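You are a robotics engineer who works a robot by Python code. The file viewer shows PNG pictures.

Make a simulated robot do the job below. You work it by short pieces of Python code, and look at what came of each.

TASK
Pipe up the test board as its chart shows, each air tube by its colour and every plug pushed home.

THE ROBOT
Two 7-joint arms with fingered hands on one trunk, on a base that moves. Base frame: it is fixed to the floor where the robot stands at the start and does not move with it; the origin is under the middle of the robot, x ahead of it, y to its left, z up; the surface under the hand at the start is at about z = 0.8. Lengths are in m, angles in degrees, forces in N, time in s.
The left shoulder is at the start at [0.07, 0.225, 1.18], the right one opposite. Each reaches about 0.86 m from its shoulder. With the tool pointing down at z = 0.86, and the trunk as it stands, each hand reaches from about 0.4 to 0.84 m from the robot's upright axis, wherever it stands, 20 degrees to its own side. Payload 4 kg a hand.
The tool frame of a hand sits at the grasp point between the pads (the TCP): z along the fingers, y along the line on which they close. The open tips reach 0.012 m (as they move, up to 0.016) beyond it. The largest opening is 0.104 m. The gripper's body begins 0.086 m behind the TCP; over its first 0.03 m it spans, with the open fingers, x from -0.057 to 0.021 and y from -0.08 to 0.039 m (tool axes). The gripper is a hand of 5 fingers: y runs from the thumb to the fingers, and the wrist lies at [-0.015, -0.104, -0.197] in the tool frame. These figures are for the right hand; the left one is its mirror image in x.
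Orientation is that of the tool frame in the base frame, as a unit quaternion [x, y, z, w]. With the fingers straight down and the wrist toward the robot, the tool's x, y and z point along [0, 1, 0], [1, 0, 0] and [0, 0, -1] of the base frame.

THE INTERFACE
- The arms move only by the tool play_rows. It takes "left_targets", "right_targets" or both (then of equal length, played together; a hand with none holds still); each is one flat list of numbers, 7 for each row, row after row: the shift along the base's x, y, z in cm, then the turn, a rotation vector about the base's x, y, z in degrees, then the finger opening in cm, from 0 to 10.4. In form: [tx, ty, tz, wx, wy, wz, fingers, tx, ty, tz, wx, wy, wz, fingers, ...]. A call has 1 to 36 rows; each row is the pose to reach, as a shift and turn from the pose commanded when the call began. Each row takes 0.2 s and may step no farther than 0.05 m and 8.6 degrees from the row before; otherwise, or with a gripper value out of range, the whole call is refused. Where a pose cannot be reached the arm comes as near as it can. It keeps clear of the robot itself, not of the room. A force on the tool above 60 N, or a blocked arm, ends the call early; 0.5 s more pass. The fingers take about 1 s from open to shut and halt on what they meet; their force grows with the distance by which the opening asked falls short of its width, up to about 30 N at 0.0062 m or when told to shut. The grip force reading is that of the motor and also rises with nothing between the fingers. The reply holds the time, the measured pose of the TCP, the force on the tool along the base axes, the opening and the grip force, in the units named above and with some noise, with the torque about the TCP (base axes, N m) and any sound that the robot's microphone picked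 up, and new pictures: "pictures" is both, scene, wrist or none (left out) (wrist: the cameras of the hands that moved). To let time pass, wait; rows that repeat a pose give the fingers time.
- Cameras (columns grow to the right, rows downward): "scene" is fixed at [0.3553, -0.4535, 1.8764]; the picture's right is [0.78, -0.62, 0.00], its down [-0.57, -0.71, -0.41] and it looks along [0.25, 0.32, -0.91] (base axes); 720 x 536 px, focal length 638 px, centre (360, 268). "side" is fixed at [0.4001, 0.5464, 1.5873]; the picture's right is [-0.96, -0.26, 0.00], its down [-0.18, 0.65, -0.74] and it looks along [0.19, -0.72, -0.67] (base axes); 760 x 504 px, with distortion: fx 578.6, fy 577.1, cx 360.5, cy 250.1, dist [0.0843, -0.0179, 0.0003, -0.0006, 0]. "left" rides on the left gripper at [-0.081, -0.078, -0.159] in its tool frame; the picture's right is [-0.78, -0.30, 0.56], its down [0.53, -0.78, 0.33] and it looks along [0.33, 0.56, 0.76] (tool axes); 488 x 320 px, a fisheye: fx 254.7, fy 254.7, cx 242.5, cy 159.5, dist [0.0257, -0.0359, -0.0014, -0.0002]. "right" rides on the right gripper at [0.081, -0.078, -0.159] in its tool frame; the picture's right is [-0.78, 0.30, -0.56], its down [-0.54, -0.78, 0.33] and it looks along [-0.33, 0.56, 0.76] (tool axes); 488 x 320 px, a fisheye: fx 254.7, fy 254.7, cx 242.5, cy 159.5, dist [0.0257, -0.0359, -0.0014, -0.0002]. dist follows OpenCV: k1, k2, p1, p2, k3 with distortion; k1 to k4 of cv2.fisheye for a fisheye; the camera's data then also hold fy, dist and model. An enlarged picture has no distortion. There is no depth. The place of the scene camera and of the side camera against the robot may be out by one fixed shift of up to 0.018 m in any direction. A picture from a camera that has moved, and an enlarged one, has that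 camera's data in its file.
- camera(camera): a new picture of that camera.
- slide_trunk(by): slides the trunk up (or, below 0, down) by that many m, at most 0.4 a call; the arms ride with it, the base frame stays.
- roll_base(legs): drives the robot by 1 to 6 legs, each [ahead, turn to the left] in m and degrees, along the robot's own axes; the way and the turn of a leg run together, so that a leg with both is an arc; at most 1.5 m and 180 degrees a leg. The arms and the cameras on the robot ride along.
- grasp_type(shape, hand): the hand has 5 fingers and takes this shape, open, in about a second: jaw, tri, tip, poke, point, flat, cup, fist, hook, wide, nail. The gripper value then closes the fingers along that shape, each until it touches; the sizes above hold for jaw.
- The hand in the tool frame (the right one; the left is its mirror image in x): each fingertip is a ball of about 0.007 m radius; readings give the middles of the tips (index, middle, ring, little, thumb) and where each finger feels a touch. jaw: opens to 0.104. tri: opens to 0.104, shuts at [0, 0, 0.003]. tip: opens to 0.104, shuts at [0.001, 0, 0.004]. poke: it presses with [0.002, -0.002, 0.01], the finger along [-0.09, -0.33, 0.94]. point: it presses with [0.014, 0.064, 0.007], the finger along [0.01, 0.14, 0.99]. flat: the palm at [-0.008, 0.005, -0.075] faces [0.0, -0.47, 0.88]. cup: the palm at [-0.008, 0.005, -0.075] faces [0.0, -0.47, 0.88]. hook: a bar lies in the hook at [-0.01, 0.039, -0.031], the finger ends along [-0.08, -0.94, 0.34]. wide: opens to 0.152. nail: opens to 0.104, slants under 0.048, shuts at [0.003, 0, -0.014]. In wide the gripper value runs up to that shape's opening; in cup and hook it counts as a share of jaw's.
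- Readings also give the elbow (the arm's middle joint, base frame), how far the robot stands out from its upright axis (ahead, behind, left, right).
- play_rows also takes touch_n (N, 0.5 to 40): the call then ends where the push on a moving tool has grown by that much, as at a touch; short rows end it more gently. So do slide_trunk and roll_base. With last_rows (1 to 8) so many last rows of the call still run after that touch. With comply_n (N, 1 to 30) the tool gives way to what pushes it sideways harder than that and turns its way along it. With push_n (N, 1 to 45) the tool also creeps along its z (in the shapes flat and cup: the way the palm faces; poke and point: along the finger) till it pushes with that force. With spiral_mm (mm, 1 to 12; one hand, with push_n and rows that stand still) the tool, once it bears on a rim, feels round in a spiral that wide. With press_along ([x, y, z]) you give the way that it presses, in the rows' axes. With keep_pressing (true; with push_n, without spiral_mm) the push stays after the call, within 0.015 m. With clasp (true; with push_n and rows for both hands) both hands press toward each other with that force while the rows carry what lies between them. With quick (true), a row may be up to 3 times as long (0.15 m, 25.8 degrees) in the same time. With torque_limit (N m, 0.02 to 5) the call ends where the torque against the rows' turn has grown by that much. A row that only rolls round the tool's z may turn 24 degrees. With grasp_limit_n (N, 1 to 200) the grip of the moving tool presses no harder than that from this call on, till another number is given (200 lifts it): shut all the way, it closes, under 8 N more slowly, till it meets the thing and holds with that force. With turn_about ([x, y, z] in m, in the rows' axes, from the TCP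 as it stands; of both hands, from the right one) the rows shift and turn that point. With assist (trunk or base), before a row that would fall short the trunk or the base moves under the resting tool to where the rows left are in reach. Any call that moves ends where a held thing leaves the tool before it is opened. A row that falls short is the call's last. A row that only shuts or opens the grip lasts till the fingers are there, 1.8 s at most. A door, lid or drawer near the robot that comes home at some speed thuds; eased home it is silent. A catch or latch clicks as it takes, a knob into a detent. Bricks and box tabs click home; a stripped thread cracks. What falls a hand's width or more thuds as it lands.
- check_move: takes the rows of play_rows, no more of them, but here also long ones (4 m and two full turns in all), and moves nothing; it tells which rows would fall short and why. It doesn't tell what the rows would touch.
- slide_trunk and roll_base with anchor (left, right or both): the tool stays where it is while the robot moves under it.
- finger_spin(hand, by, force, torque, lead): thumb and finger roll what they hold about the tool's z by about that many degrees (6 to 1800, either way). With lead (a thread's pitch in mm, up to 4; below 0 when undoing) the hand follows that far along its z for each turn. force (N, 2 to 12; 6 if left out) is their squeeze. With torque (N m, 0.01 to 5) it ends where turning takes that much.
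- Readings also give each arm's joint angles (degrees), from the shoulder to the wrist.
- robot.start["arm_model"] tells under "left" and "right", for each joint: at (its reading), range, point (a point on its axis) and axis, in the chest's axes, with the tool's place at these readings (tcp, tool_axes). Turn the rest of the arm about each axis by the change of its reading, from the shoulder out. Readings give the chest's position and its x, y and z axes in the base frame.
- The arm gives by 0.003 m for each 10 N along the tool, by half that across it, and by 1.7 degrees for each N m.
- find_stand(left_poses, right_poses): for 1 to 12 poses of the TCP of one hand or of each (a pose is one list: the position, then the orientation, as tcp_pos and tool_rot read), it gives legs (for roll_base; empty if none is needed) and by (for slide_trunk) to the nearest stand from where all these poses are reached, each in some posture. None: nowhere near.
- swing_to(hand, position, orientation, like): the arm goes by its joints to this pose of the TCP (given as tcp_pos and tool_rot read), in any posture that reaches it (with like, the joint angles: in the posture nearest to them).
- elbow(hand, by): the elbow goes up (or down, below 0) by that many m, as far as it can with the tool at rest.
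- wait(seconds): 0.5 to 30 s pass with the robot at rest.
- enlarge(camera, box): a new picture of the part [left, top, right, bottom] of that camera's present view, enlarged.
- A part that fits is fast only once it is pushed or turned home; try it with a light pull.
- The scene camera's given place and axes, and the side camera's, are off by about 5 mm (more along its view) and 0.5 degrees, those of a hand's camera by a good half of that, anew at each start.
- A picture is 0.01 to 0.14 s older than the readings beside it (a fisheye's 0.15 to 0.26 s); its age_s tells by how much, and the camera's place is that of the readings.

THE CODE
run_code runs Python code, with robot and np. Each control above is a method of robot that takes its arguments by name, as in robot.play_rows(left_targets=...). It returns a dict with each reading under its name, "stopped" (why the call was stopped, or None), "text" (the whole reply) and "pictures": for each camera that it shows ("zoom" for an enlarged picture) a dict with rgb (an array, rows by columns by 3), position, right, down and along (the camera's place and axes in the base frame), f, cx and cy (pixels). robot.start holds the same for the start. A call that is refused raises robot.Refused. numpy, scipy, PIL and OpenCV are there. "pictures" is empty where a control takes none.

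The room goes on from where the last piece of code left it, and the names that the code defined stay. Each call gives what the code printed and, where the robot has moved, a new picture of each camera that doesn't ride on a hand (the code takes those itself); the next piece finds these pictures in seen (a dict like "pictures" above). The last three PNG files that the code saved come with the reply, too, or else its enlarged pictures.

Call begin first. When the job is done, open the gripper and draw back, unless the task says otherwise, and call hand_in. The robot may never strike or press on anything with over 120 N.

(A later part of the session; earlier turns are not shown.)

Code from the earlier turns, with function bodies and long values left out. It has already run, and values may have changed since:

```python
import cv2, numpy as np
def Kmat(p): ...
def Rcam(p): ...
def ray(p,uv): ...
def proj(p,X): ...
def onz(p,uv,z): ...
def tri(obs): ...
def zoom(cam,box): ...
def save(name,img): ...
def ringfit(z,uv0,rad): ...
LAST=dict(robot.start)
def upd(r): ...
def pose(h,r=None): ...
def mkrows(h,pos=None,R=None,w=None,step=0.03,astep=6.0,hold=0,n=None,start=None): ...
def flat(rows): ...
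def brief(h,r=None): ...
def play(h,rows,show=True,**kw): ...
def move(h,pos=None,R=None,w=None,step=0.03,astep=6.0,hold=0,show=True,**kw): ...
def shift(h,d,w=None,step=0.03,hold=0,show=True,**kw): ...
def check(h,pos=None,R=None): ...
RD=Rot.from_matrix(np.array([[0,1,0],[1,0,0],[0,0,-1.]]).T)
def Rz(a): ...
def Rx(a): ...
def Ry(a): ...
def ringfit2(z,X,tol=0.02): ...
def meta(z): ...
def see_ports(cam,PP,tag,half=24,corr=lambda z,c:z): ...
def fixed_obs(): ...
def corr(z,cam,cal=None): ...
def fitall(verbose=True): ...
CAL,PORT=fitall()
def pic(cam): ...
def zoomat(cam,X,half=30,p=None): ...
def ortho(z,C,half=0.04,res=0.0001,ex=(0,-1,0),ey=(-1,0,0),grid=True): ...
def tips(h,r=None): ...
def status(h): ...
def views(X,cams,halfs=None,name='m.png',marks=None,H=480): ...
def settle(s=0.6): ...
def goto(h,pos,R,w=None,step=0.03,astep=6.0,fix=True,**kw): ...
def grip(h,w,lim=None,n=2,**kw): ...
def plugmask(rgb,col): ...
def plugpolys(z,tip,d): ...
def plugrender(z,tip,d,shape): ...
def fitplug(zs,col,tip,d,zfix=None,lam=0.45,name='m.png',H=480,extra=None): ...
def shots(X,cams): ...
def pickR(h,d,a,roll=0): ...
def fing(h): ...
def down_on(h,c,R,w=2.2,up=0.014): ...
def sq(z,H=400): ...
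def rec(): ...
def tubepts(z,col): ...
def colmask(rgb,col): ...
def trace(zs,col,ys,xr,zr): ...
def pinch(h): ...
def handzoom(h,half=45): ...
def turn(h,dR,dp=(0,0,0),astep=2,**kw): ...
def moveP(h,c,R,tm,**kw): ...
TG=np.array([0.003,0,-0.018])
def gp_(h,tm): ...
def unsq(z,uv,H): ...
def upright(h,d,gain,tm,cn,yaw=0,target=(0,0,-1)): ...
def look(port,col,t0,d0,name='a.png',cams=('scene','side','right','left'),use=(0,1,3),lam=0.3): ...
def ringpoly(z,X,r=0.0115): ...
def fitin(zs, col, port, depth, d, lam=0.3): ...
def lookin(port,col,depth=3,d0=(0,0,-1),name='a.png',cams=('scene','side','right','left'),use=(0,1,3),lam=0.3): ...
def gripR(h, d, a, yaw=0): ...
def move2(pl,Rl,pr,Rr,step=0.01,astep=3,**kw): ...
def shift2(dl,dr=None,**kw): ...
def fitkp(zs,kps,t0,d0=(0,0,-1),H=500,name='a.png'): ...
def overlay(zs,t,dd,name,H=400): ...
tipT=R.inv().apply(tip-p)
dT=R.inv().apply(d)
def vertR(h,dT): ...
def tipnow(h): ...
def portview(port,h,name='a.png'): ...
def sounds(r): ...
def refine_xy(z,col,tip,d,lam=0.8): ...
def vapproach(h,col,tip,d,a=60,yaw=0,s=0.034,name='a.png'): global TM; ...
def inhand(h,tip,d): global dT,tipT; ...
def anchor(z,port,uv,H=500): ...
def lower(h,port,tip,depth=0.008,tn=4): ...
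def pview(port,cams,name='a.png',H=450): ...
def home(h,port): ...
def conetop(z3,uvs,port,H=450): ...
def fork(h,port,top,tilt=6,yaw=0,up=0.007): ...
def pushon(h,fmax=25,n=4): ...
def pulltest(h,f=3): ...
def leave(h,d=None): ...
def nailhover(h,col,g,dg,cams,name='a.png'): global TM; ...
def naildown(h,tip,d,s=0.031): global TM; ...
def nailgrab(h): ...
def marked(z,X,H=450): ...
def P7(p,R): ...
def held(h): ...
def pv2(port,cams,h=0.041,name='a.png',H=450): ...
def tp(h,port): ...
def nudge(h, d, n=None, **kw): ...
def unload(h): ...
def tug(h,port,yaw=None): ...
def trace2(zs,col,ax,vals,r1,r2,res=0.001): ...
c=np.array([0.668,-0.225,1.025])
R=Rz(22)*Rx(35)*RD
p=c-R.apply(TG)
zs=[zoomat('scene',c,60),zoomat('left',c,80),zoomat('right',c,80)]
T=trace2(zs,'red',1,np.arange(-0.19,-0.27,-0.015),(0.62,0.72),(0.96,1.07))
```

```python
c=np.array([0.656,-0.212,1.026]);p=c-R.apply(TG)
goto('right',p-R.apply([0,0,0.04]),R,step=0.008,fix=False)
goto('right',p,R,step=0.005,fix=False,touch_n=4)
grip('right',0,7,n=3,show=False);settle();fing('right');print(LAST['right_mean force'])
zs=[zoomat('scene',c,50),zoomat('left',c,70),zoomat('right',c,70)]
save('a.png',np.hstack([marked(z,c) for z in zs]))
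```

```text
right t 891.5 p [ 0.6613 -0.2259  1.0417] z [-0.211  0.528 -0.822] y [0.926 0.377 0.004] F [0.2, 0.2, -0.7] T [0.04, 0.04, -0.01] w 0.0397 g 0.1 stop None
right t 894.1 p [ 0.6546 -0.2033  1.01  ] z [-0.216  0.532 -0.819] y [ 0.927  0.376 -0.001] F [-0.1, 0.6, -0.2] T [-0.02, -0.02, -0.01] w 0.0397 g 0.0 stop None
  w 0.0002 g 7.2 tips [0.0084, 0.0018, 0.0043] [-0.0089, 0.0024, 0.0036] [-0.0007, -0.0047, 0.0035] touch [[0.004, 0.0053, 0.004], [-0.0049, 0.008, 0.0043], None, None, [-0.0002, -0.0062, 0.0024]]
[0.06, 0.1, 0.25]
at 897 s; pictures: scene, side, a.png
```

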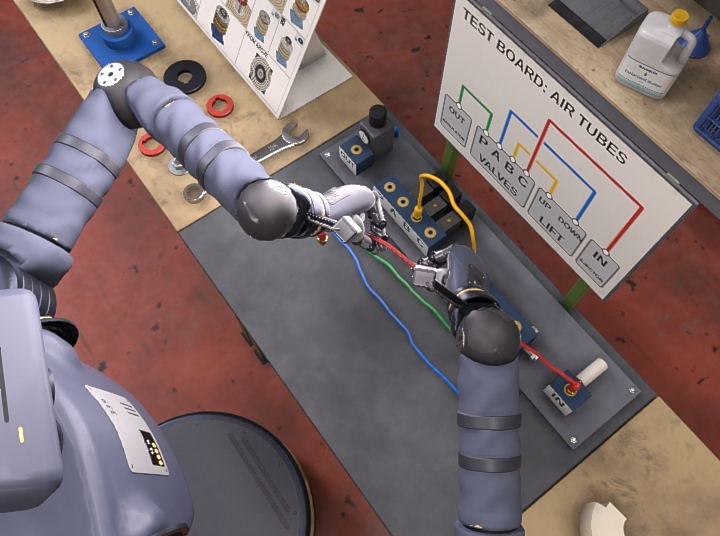

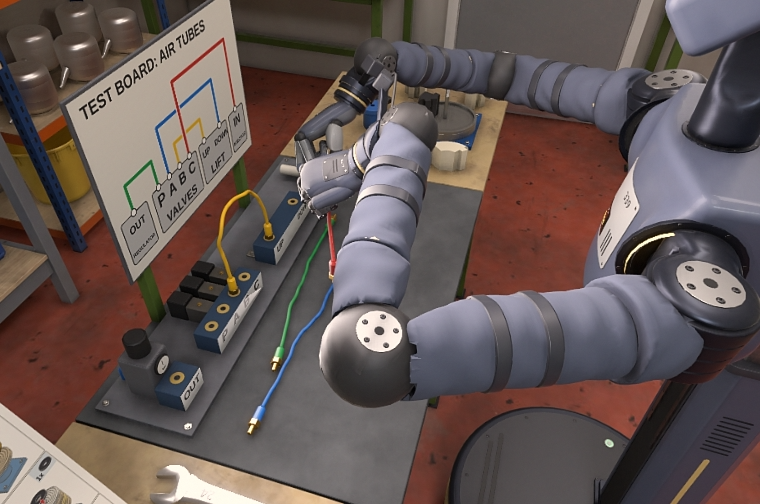

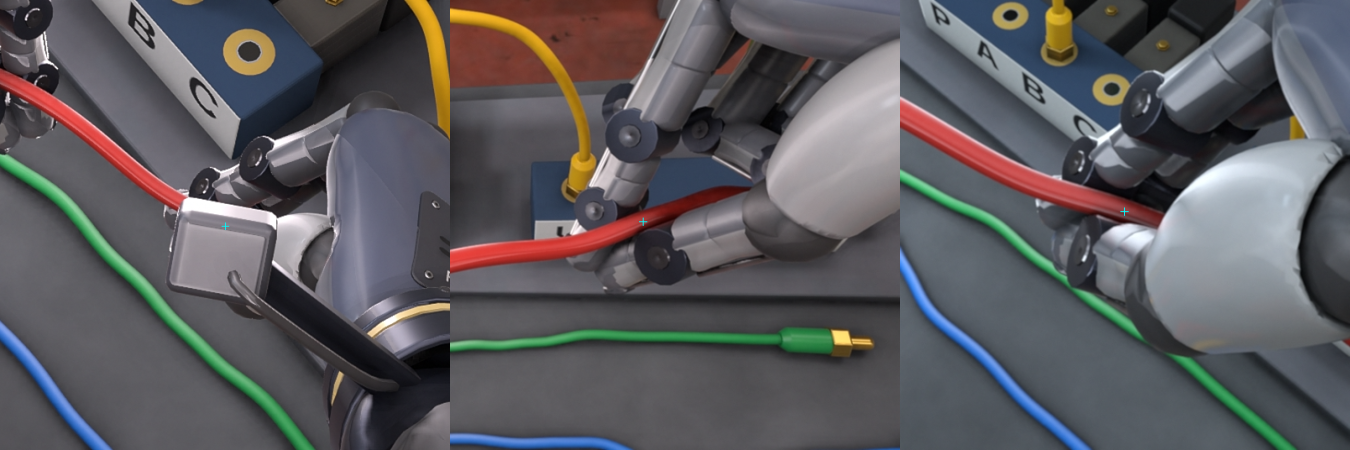

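```python
move('right',np.array([0.66,-0.215,1.035]),Rz(20)*Rx(35)*RD,step=0.005,show=False)
grip('left',4.0,200,n=3,show=False)
p,R=pose('left');shift('left',R.apply([0,0,-0.06]),step=0.015,show=False)
goto('right',[0.67,-0.275,1.065],Rz(10)*Rx(20)*RD,step=0.006,astep=2,fix=False,touch_n=3)
goto('left',[0.64,-0.03,0.93],Rx(-35)*RD,w=3.0,step=0.015,astep=3,fix=False)
settle(2)
g=np.array([0.65,-0.19,0.93])
zs=[zoomat('scene',g,70),zoomat('side',g,60),zoomat('left',g,110)]
save('a.png',np.hstack([marked(z,g) for z in zs]))
```

```text
right t 906.1 p [ 0.6709 -0.2762  1.065 ] z [-0.056  0.332 -0.942] y [0.985 0.174 0.003] F [0.6, 0.1, 0.7] T [-0.01, -0.02, 0.0] w 0.0002 g 7.0 stop None
left t 909.7 p [ 0.6422 -0.0286  0.9315] z [-0.003 -0.574 -0.819] y [ 1.    -0.002 -0.002] F [0.8, 0.4, -0.9] T [-0.02, 0.01, -0.03] w 0.0293 g 0.1 stop None
at 912 s; pictures: scene, side, a.png
```

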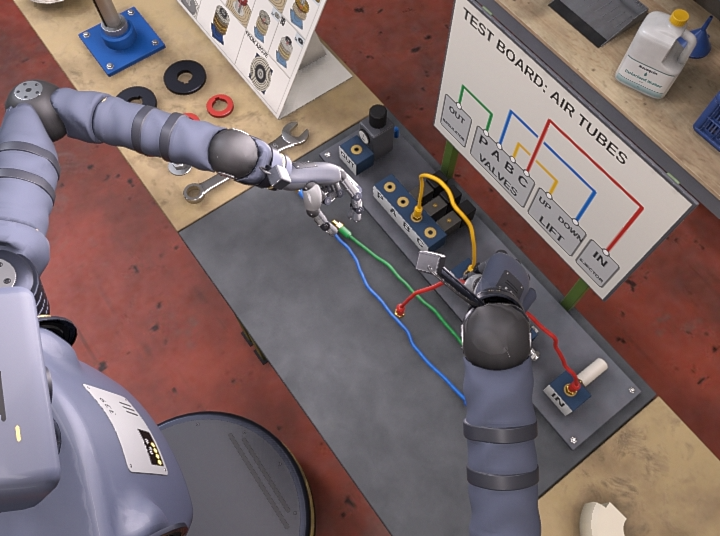

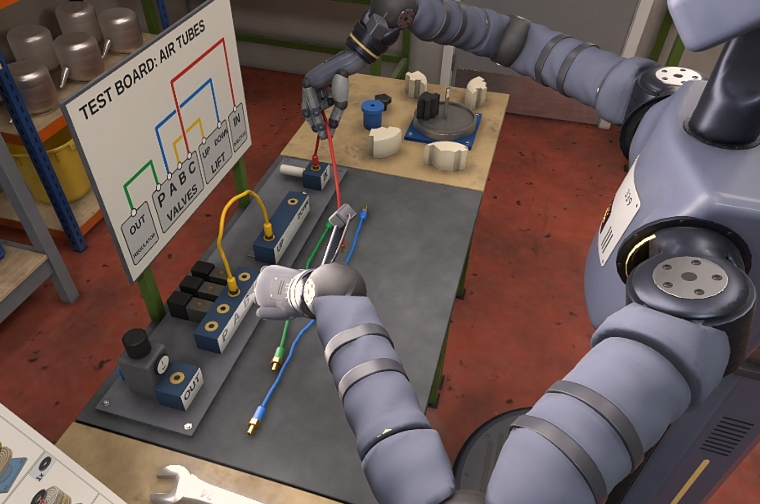

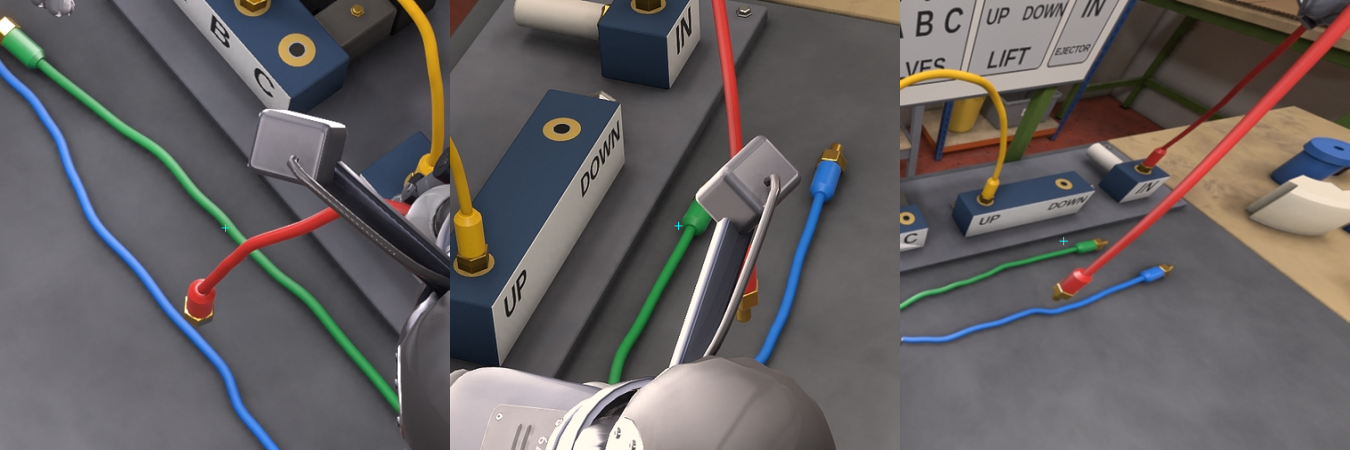

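```python
X,e=tri([(zs[0],unsq(zs[0],(200,299),450)),(zs[2],unsq(zs[2],(174,282),450))]);print(X,e)
zs=shots(X,['scene','left'])
tip,d=fitplug(zs,'red',X+[0,0.003,-0.028],[0,0.1,-1],lam=0.8)
```

```text
[ 0.6247 -0.2028  0.8975] [0.1, 0.1]
plug tip [ 0.6246 -0.2013  0.8684] dir [-0.005  0.055 -0.998] score 497
at 912 s; pictures: m.png
```

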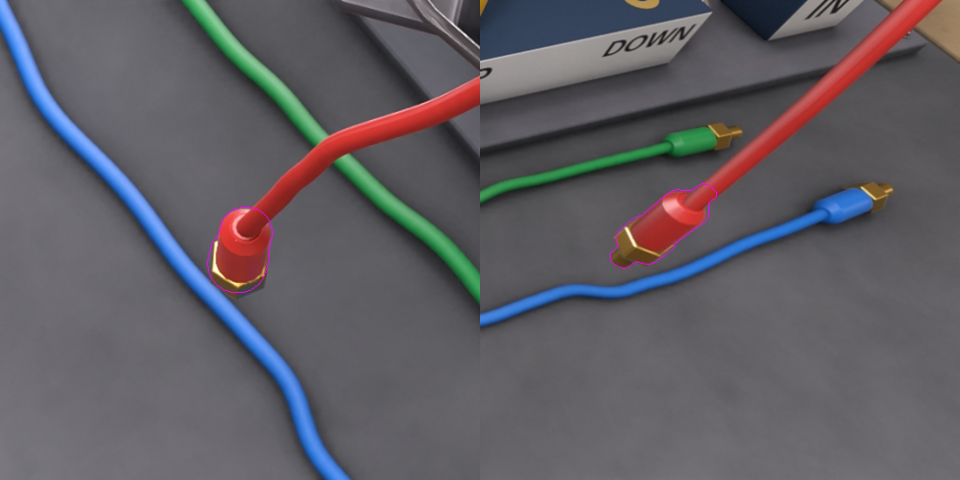

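```python
t3=vapproach('left','red',tip,d,a=78,yaw=0);print(t3)
```

```text
every row is in reach
left t 914.7 p [ 0.624  -0.1631  0.9049] z [-0.004 -0.154 -0.988] y [ 1.    -0.    -0.004] F [0.5, 0.0, 0.7] T [0.01, -0.03, -0.02] w 0.0293 g 0.1 stop None
left t 917.9 p [ 0.6248 -0.1931  0.9058] z [-0.004 -0.154 -0.988] y [ 1.     0.002 -0.004] F [-0.2, -0.7, 0.5] T [0.0, -0.03, -0.01] w 0.0293 g 0.0 stop None
  hand-camera shift mm [ 1.5 -1. ]
  hand-camera shift mm [1.4 1.3]
  left over mm [ 1.7  2.6 -1. ]
[ 0.6274 -0.201   0.8684]
at 922 s; pictures: scene, side, a.png
```

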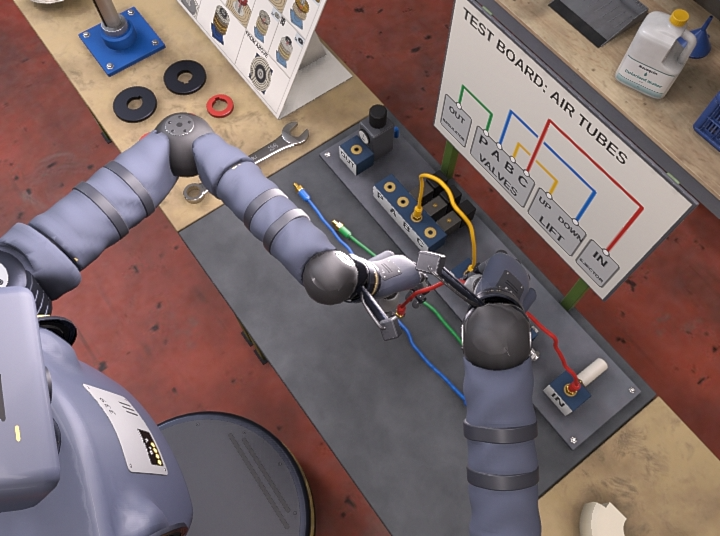

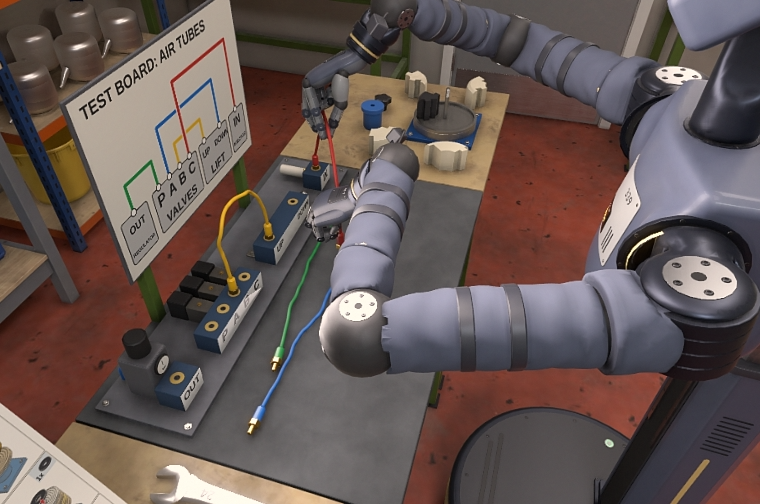

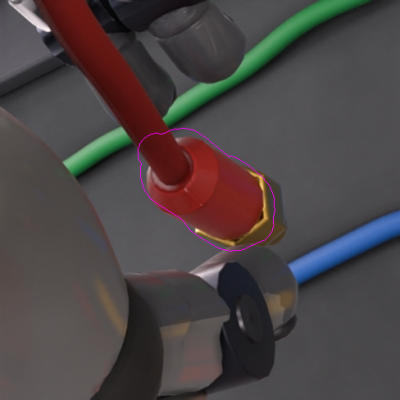

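```python
settle(1);c=pinch('left')
zs=[zoomat('left',c,45),zoomat('scene',c,22),zoomat('right',c,25)]
save('b.png',np.hstack([marked(z,[c]+list(tips('left')[[0,1,4]]),500) for z in zs]));print(c)
```

```text
[ 0.6271 -0.2026  0.9015]
at 923 s; pictures: scene, side, b.png
```

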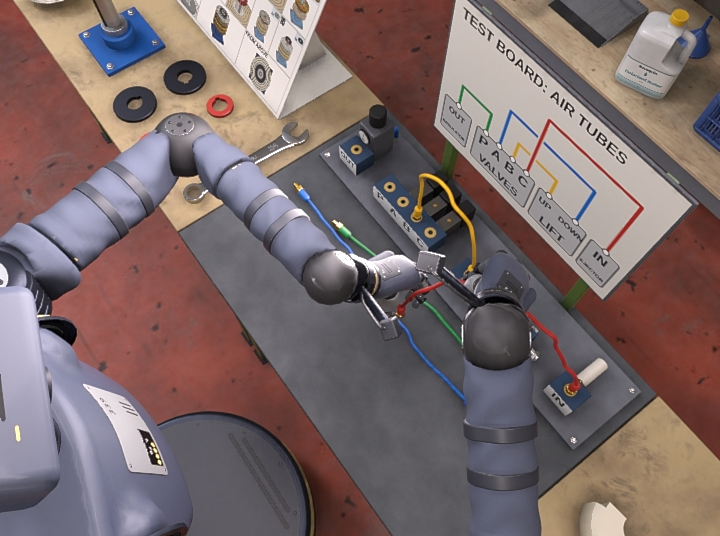

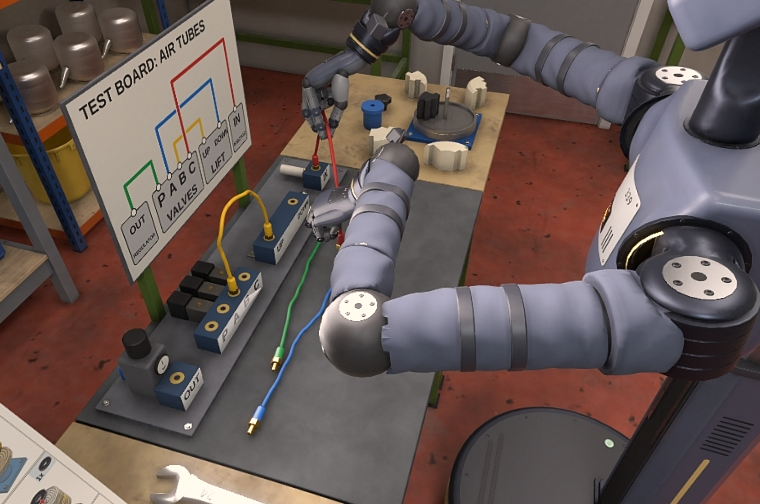

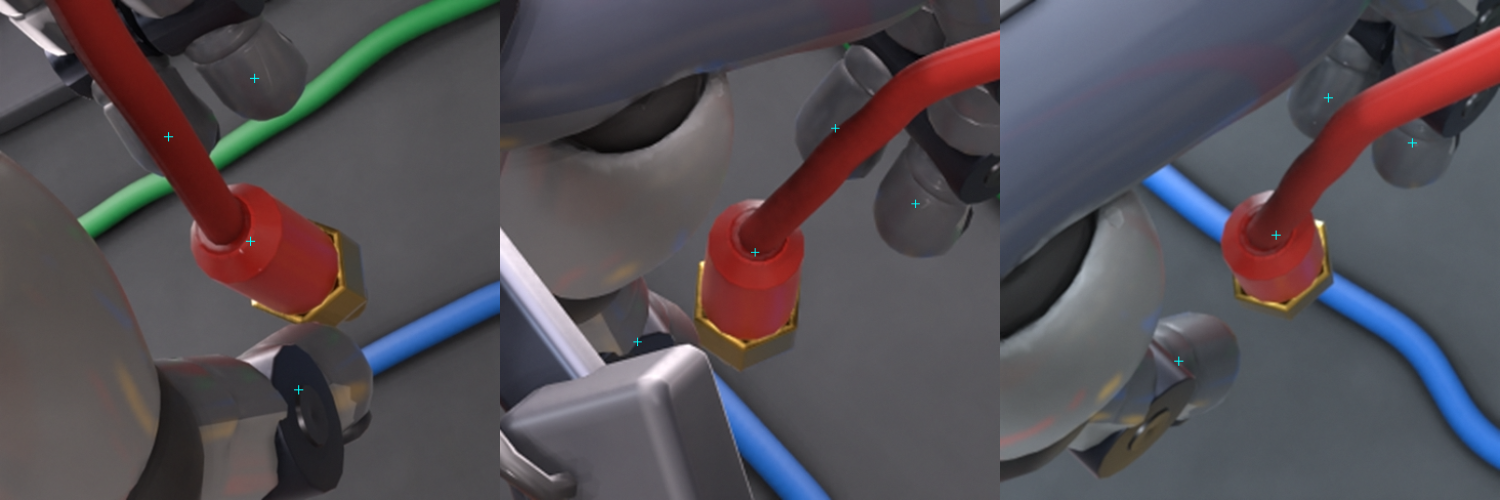

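```python
tip,d=fitkp(zs,[(0,47,(225,225)),(0,22,(292,273)),(1,47,(259,233)),(1,22,(250,302)),(2,47,(270,232)),(2,22,(282,264))],t3)
e=tip-d*0.035-pinch('left');print(e*1000)
if np.linalg.norm(e)<0.007:
    nudge('left',e)
    grip('left',0,7,n=3,show=False);grip('left',0,12,n=2,show=False);settle();fing('left')
    c=pinch('left');zs=[zoomat('left',c,45),zoomat('scene',c,22),zoomat('right',c,25)]
    save('b.png',np.hstack([sq(z,450) for z in zs]))
```

```text
tip [ 0.6247 -0.2038  0.8666] dir [-0.022  0.003 -1.   ] res [-0.2 -0.2  0.8 -0.4 -0.2  0.2 -0.7 -0.7  0.  -0.  -0.   0. ]
[-1.6221 -1.298   0.0481]
[ 0.6259 -0.2031  0.9039] [0.13, -0.33, -0.03] [] 
  w 0.0051 g 12.3 tips [-0.0075, 0.005, 0.0031] [0.0086, 0.0129, 0.0048] [0.0, -0.0086, 0.0025] touch [[-0.0031, 0.0059, -0.0009], [0.0081, 0.0096, 0.0041], None, None, [0.0019, -0.0035, 0.0033]]
at 928 s; pictures: scene, side, a.png, b.png
```

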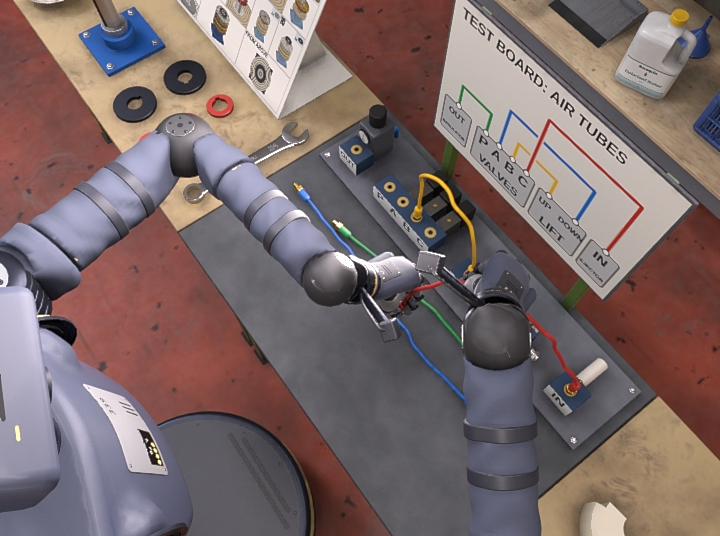

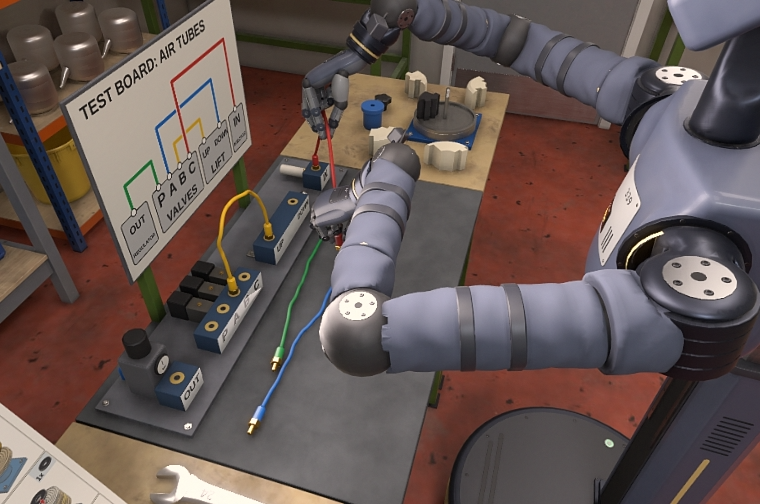

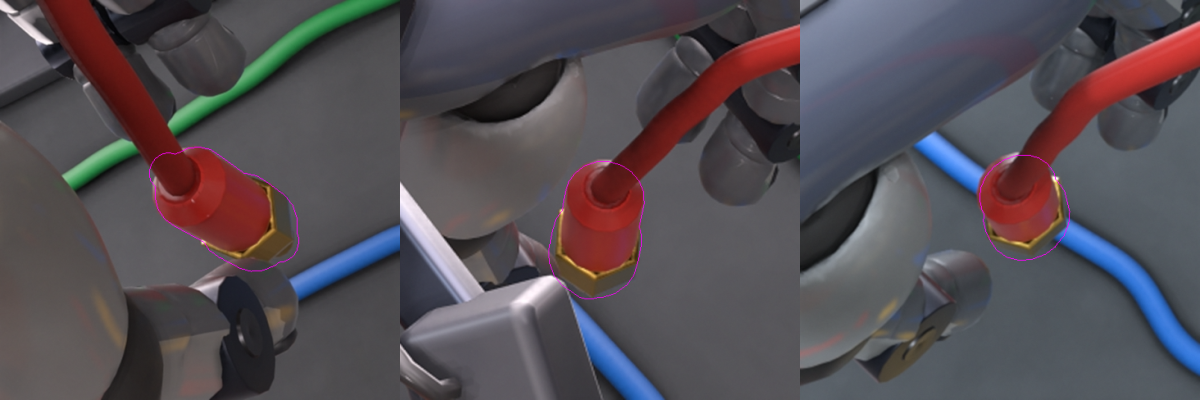

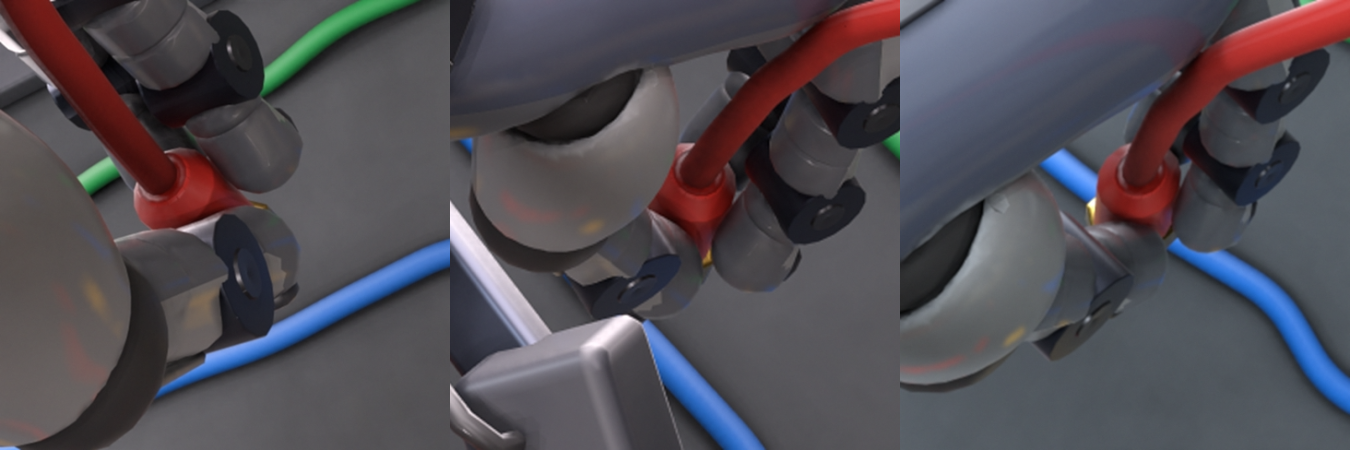

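```python
grip('left',2.2,200,n=3,show=False);nudge('left',[0,0.0025,0]);settle(1.5)
c=pinch('left');z0=zoomat('right',c,25)
grip('left',0,5,n=3,show=False);settle();fing('left');grip('left',0,12,n=2,show=False);settle();fing('left')
c=pinch('left');zs=[zoomat('left',c,45),zoomat('right',c,25)]
save('b.png',np.hstack([marked(z0,c,450)]+[sq(z,450) for z in zs]))
```

```text
[ 0.6269 -0.2018  0.9039] [-0.31, -0.5, 0.38] [] 
  w 0.0088 g 3.8 tips [-0.0089, 0.0128, 0.0042] [0.0087, 0.0088, 0.0049] [0.0003, -0.0133, 0.003] touch [[-0.0068, 0.0079, 0.0034], [0.0058, 0.0035, 0.0041], None, None, [-0.0019, -0.0067, 0.0038]]
  w 0.0075 g 8.3 tips [-0.0081, 0.012, 0.0032] [0.0087, 0.0077, 0.0046] [0.0003, -0.0117, 0.0028] touch [[-0.0077, 0.0083, 0.0033], [0.0051, 0.004, 0.003], None, None, [-0.0017, -0.0065, 0.0042]]
at 936 s; pictures: scene, side, b.png
```

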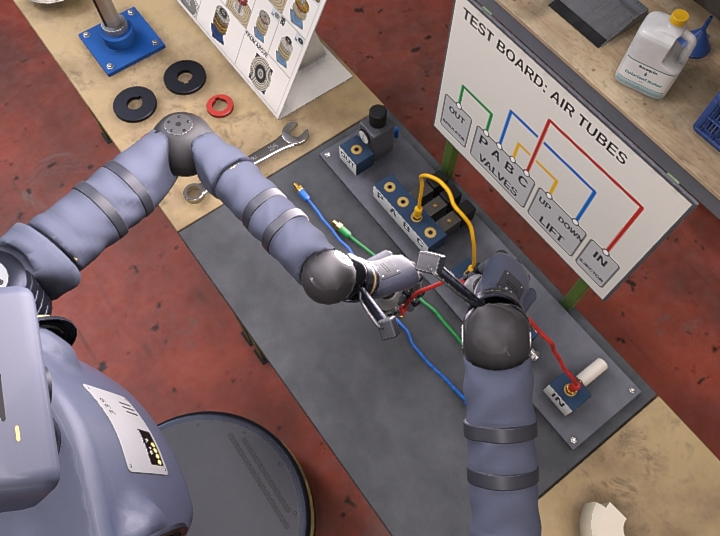

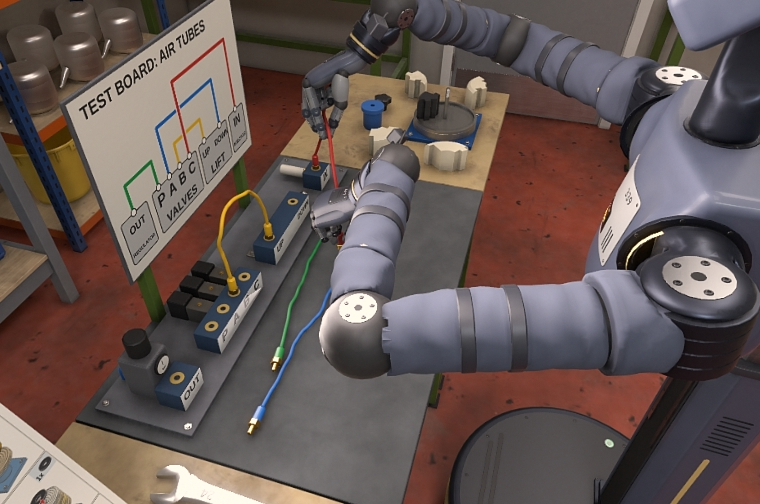

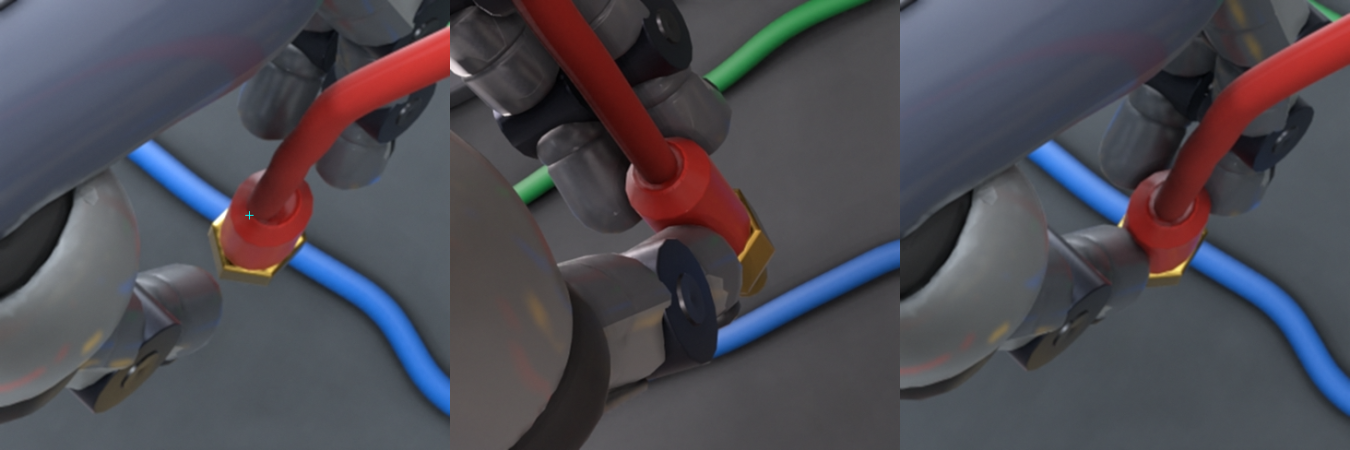

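```python
r=move('right',np.array([0.665,-0.29,1.02]),Rz(10)*Rx(30)*RD,step=0.006,astep=2);settle();fing('left')
if LAST['left_width']>0.005:
    r=move2(np.array([0.71,-0.115,0.92]),Rx(-12)*RD,np.array([0.69,-0.26,0.96]),Rz(10)*Rx(45)*RD,step=0.006,astep=1.5);settle(1);fing('left')
c=pinch('left')+[0,0,-0.012]
zs=[zoomat('scene',c,22),zoomat('side',c,20),zoomat('right',c,26)]
save('a.png',np.hstack([sq(z,500) for z in zs]))
```

```text
right t 938.3 p [ 0.6645 -0.2914  1.0219] z [-0.087  0.494 -0.865] y [0.985 0.175 0.   ] F [0.1, -0.1, -0.2] T [0.07, 0.01, -0.04] w 0.0002 g 6.9 stop None
  w 0.0062 g 8.3 tips [-0.009, 0.0115, 0.0038] [0.0087, 0.0077, 0.0046] [0.001, -0.0124, 0.0031] touch [[-0.0074, 0.0063, 0.0023], [0.0057, 0.0041, 0.0033], None, None, [-0.0017, -0.0066, 0.004]]
left t 943.3 p [ 0.709  -0.1172  0.9214] z [-0.003 -0.211 -0.977] y [ 1.     0.003 -0.003] F [0.4, -0.4, -1.1] T [0.02, 0.02, -0.02] w 0.0061 g 8.1 stop None
right t 943.3 p [ 0.6894 -0.2586  0.9599] z [-0.125  0.694 -0.709] y [ 0.985  0.175 -0.003] F [0.0, 0.0, 0.8] T [-0.02, 0.02, -0.01] w 0.0002 g 7.6 stop None
  w 0.006 g 7.7 tips [-0.0089, 0.0119, 0.0048] [0.0087, 0.0077, 0.0046] [0.0001, -0.0126, 0.0032] touch [[-0.006, 0.0073, 0.0029], [0.0051, 0.0031, 0.0051], None, None, [-0.0019, -0.0078, 0.0043]]
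at 944 s; pictures: scene, side, a.png
```

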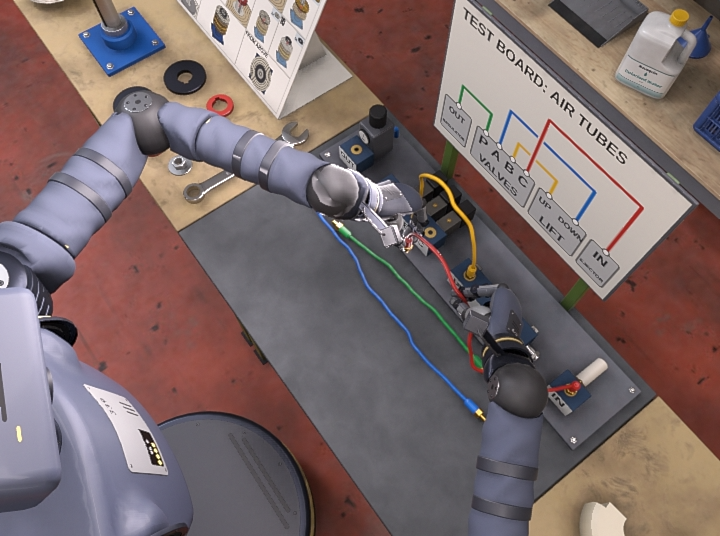

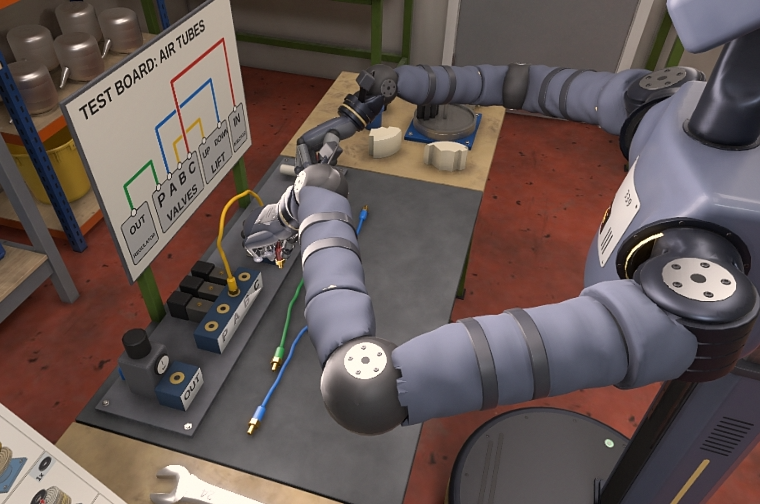

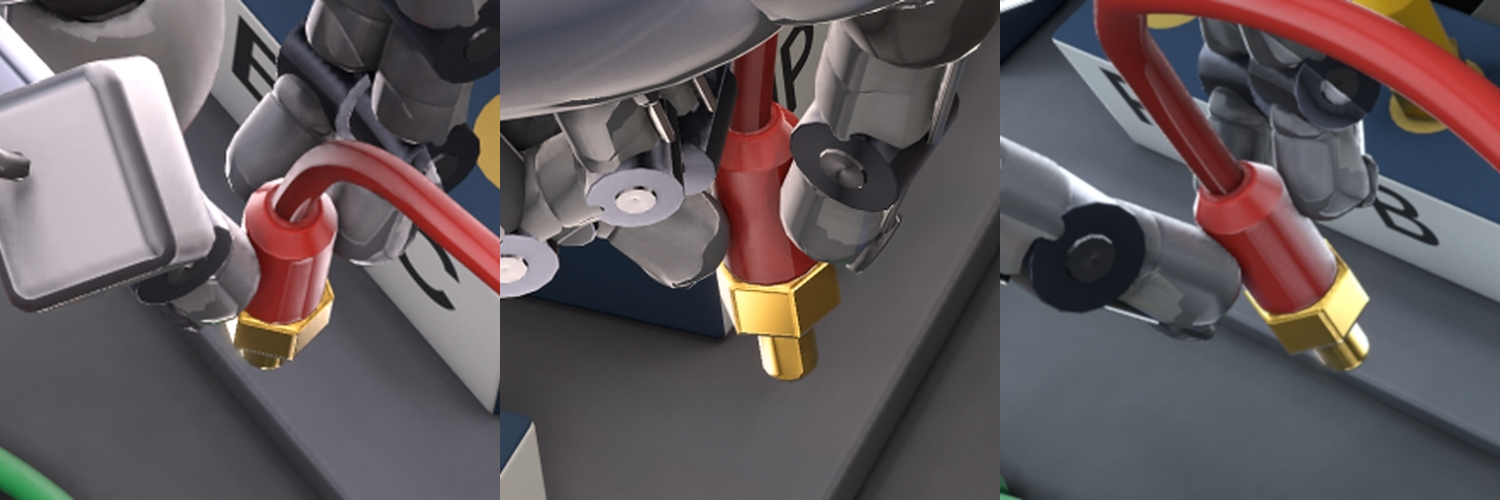

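```python
tip,d=fitkp(zs,[(0,0,(268,351)),(0,47,(289,207)),(1,0,(289,366)),(1,47,(253,122)),(2,0,(347,352)),(2,47,(228,188))],c)
inhand('left',tip,d);RI=vertR('left',dT);print(RI.apply([0,0,1]),RI.apply([0,1,0]))
p=PORT['C']+[0,0,-0.005]-RI.apply(tipT);print(((p+RI.apply(np.array(LAST['left_fingertips']))-PORT['B'])*1000).round(0))
print(check('left',p,RI).split('\n')[0][:200])
```

```text
tip [ 0.7089 -0.1219  0.8795] dir [-0.015  0.006 -1.   ] res [-0.7  0.3 -0.2  0.9 -0.   0.4  0.1 -0.2  0.8 -0.3 -0.4 -1.3]
in tool [ 0.0041 -0.0004  0.0417] [ 0.218 -0.013  0.976]
[ 0.0129 -0.218  -0.9759] [ 0.9999 -0.0001  0.0132]
[[ 10. -45.  34.]
 [  6. -28.  30.]
 [ -8.   3.  94.]
 [ -8.  17.  98.]
 [-15. -36.  33.]]
every row is in reach
at 944 s; pictures: scene, side, a.png
```

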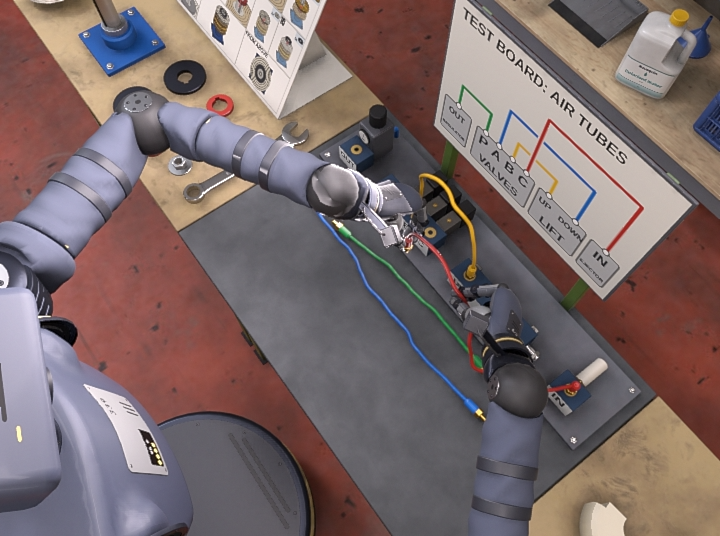

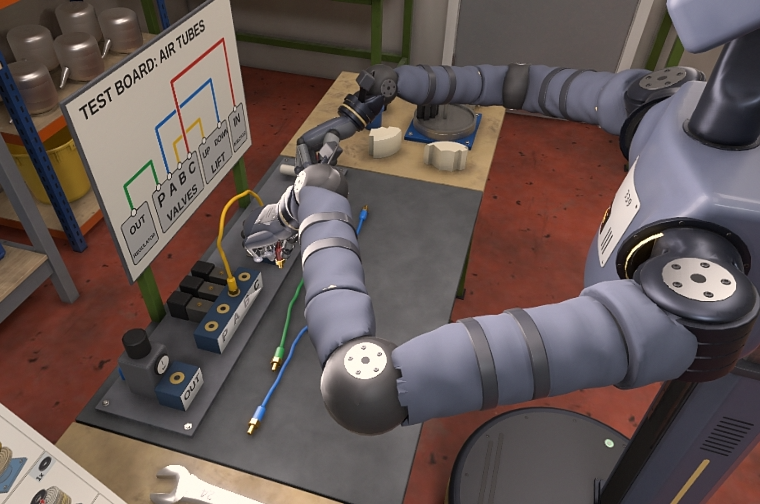

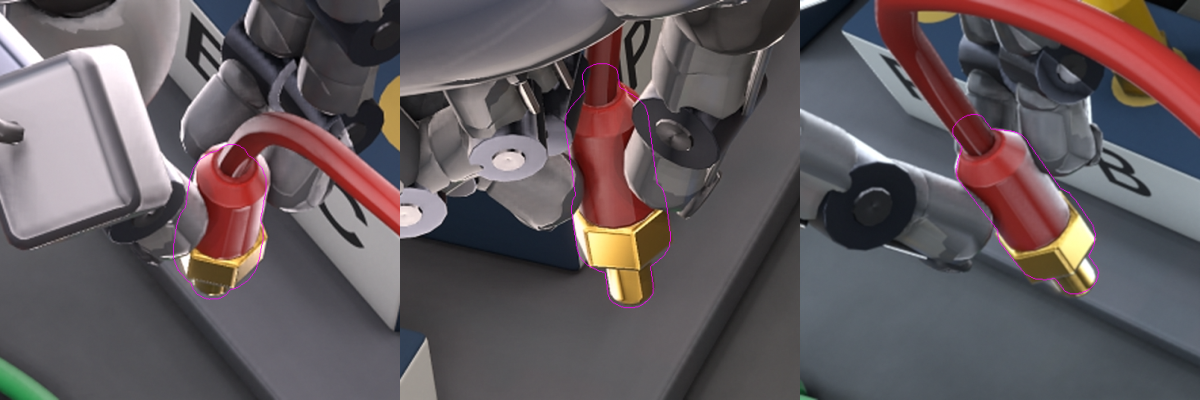

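```python
r=move2(PORT['C']+[0,0,0.02]-RI.apply(tipT),RI,np.array([0.705,-0.255,0.955]),Rz(10)*Rx(45)*RD,step=0.004,astep=1.5,touch_n=5);settle();fing('left');print(LAST['left_mean force'])
if not r['stopped']:
    goto('left',PORT['C']+[0,0,0.008]-RI.apply(tipT),RI,step=0.003,touch_n=5);fing('left');print(LAST['left_mean force'])
c=PORT['C']+[0,0,0.022]
zs=[zoomat('scene',c,22),zoomat('side',c,20),zoomat('right',c,26)]
save('a.png',np.hstack([sq(z,500) for z in zs]))
```

```text
left t 948.4 p [ 0.7787 -0.1059  0.9092] z [ 0.015 -0.215 -0.976] y [ 1.    -0.001  0.016] F [-1.0, -1.1, -0.5] T [0.02, -0.02, 0.01] w 0.0054 g 8.4 stop None
right t 948.4 p [ 0.706  -0.2552  0.955 ] z [-0.125  0.694 -0.709] y [ 0.985  0.175 -0.003] F [0.7, 1.5, -0.3] T [-0.01, 0.04, -0.04] w 0.0002 g 7.1 stop None
  w 0.0054 g 8.4 tips [-0.0089, 0.0119, 0.0048] [0.0087, 0.0077, 0.0046] [0.0001, -0.0126, 0.0032] touch [[-0.0076, 0.0068, 0.0038], [0.0039, 0.0045, 0.0081], None, None, [-0.0022, -0.0076, 0.0043]]
[-0.92, -0.31, -0.31]
left t 951.9 p [ 0.7777 -0.1065  0.8962] z [ 0.014 -0.216 -0.976] y [ 1.    -0.001  0.014] F [0.1, 0.1, 0.8] T [0.04, -0.04, 0.02] w 0.0054 g 7.8 stop None
  w 0.0054 g 7.8 tips [-0.0089, 0.0119, 0.0048] [0.0087, 0.0077, 0.0046] [0.0001, -0.0126, 0.0032] touch [[-0.0086, 0.0075, 0.004], [0.0037, 0.0044, 0.0089], None, None, [-0.0017, -0.0067, 0.0048]]
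[-0.66, -0.69, 1.21]
at 952 s; pictures: scene, side, a.png
```

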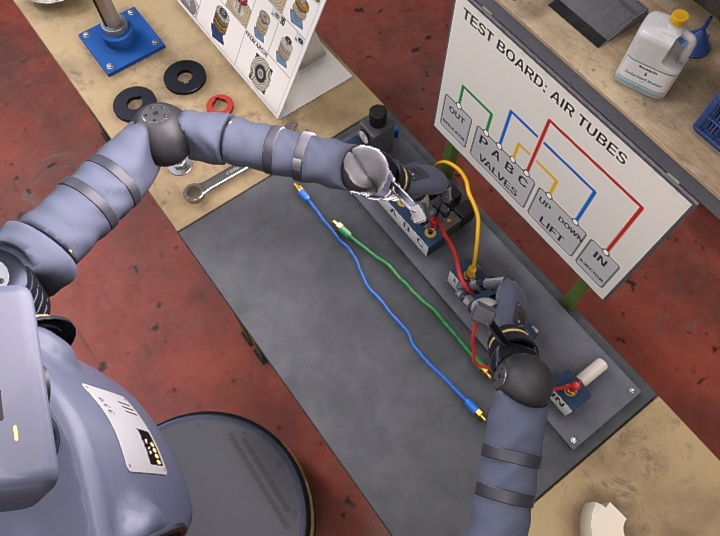

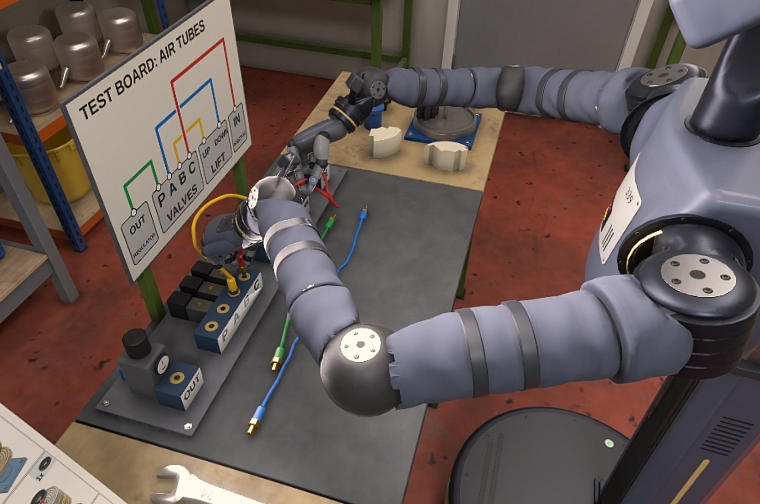

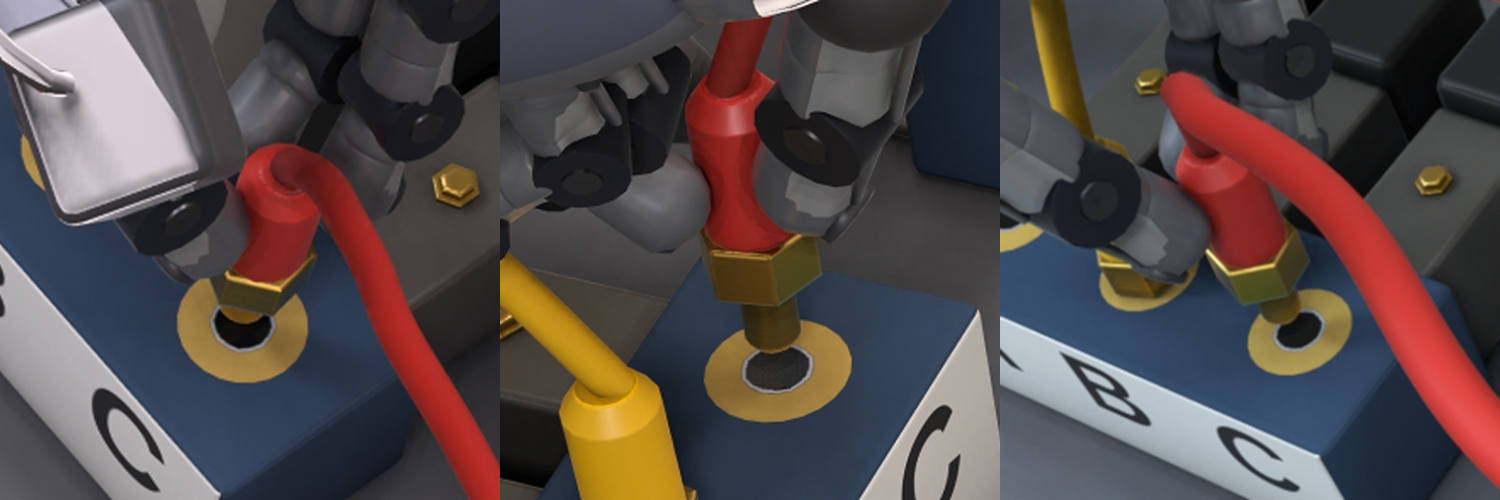

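```python
za=[anchor(zs[0],'C',(242,325)),anchor(zs[1],'C',(278,369)),anchor(zs[2],'C',(300,331))]
tip,d=fitkp(za,[(0,0,(243,304)),(0,47,(283,170)),(1,0,(274,336)),(1,47,(231,88)),(2,0,(282,307)),(2,47,(207,153))],c,name='b.png')
print((tip-PORT['C'])*1000);inhand('left',tip,d)
if np.linalg.norm((tip-PORT['C'])[:2])<0.004:
    r=lower('left','C',tip,depth=0.007,tn=3.5)
z3=pv2('C',['scene','side','right'])
```

```text
anchor mm [0.  0.2]
  anchor mm [ 0.1 -0.1]
  anchor mm [-0.7  1.5]
tip [ 0.7779 -0.1107  0.856 ] dir [-0.005  0.056 -0.998] res [-0.2 -0.1  0.1  0.3 -0.3  0.3  0.3 -0.2  0.4  0.5 -0.3 -0.8]
[-0.3608  0.6316  7.0298]
in tool [ 0.0046 -0.0004  0.0402] [ 0.271 -0.019  0.962]
left t 955.9 p [ 0.7785 -0.107   0.8867] z [ 0.014 -0.216 -0.976] y [ 1.    -0.001  0.014] F [-0.2, -1.3, 0.7] T [0.12, -0.04, 0.01] w 0.0029 g 12.5 stop stopped in row 17 (left hand): the force on the tool changed by as much as was asked; the commanded pose now lies on the row's line, as far along as the tool got
  w 0.0028 g 8.6 tips [-0.0104, 0.0109, 0.0046] [0.0087, 0.0064, 0.0041] [0.001, -0.011, 0.0034] touch [[-0.0083, 0.0066, 0.0043], [0.0045, 0.0049, 0.0105], None, None, [-0.0011, -0.0063, 0.0038]]
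tip-port [ 0.5 -1.4 -2.1] [-0.61, -0.65, 1.52] []
at 956 s; pictures: scene, side, b.png, a.png
```

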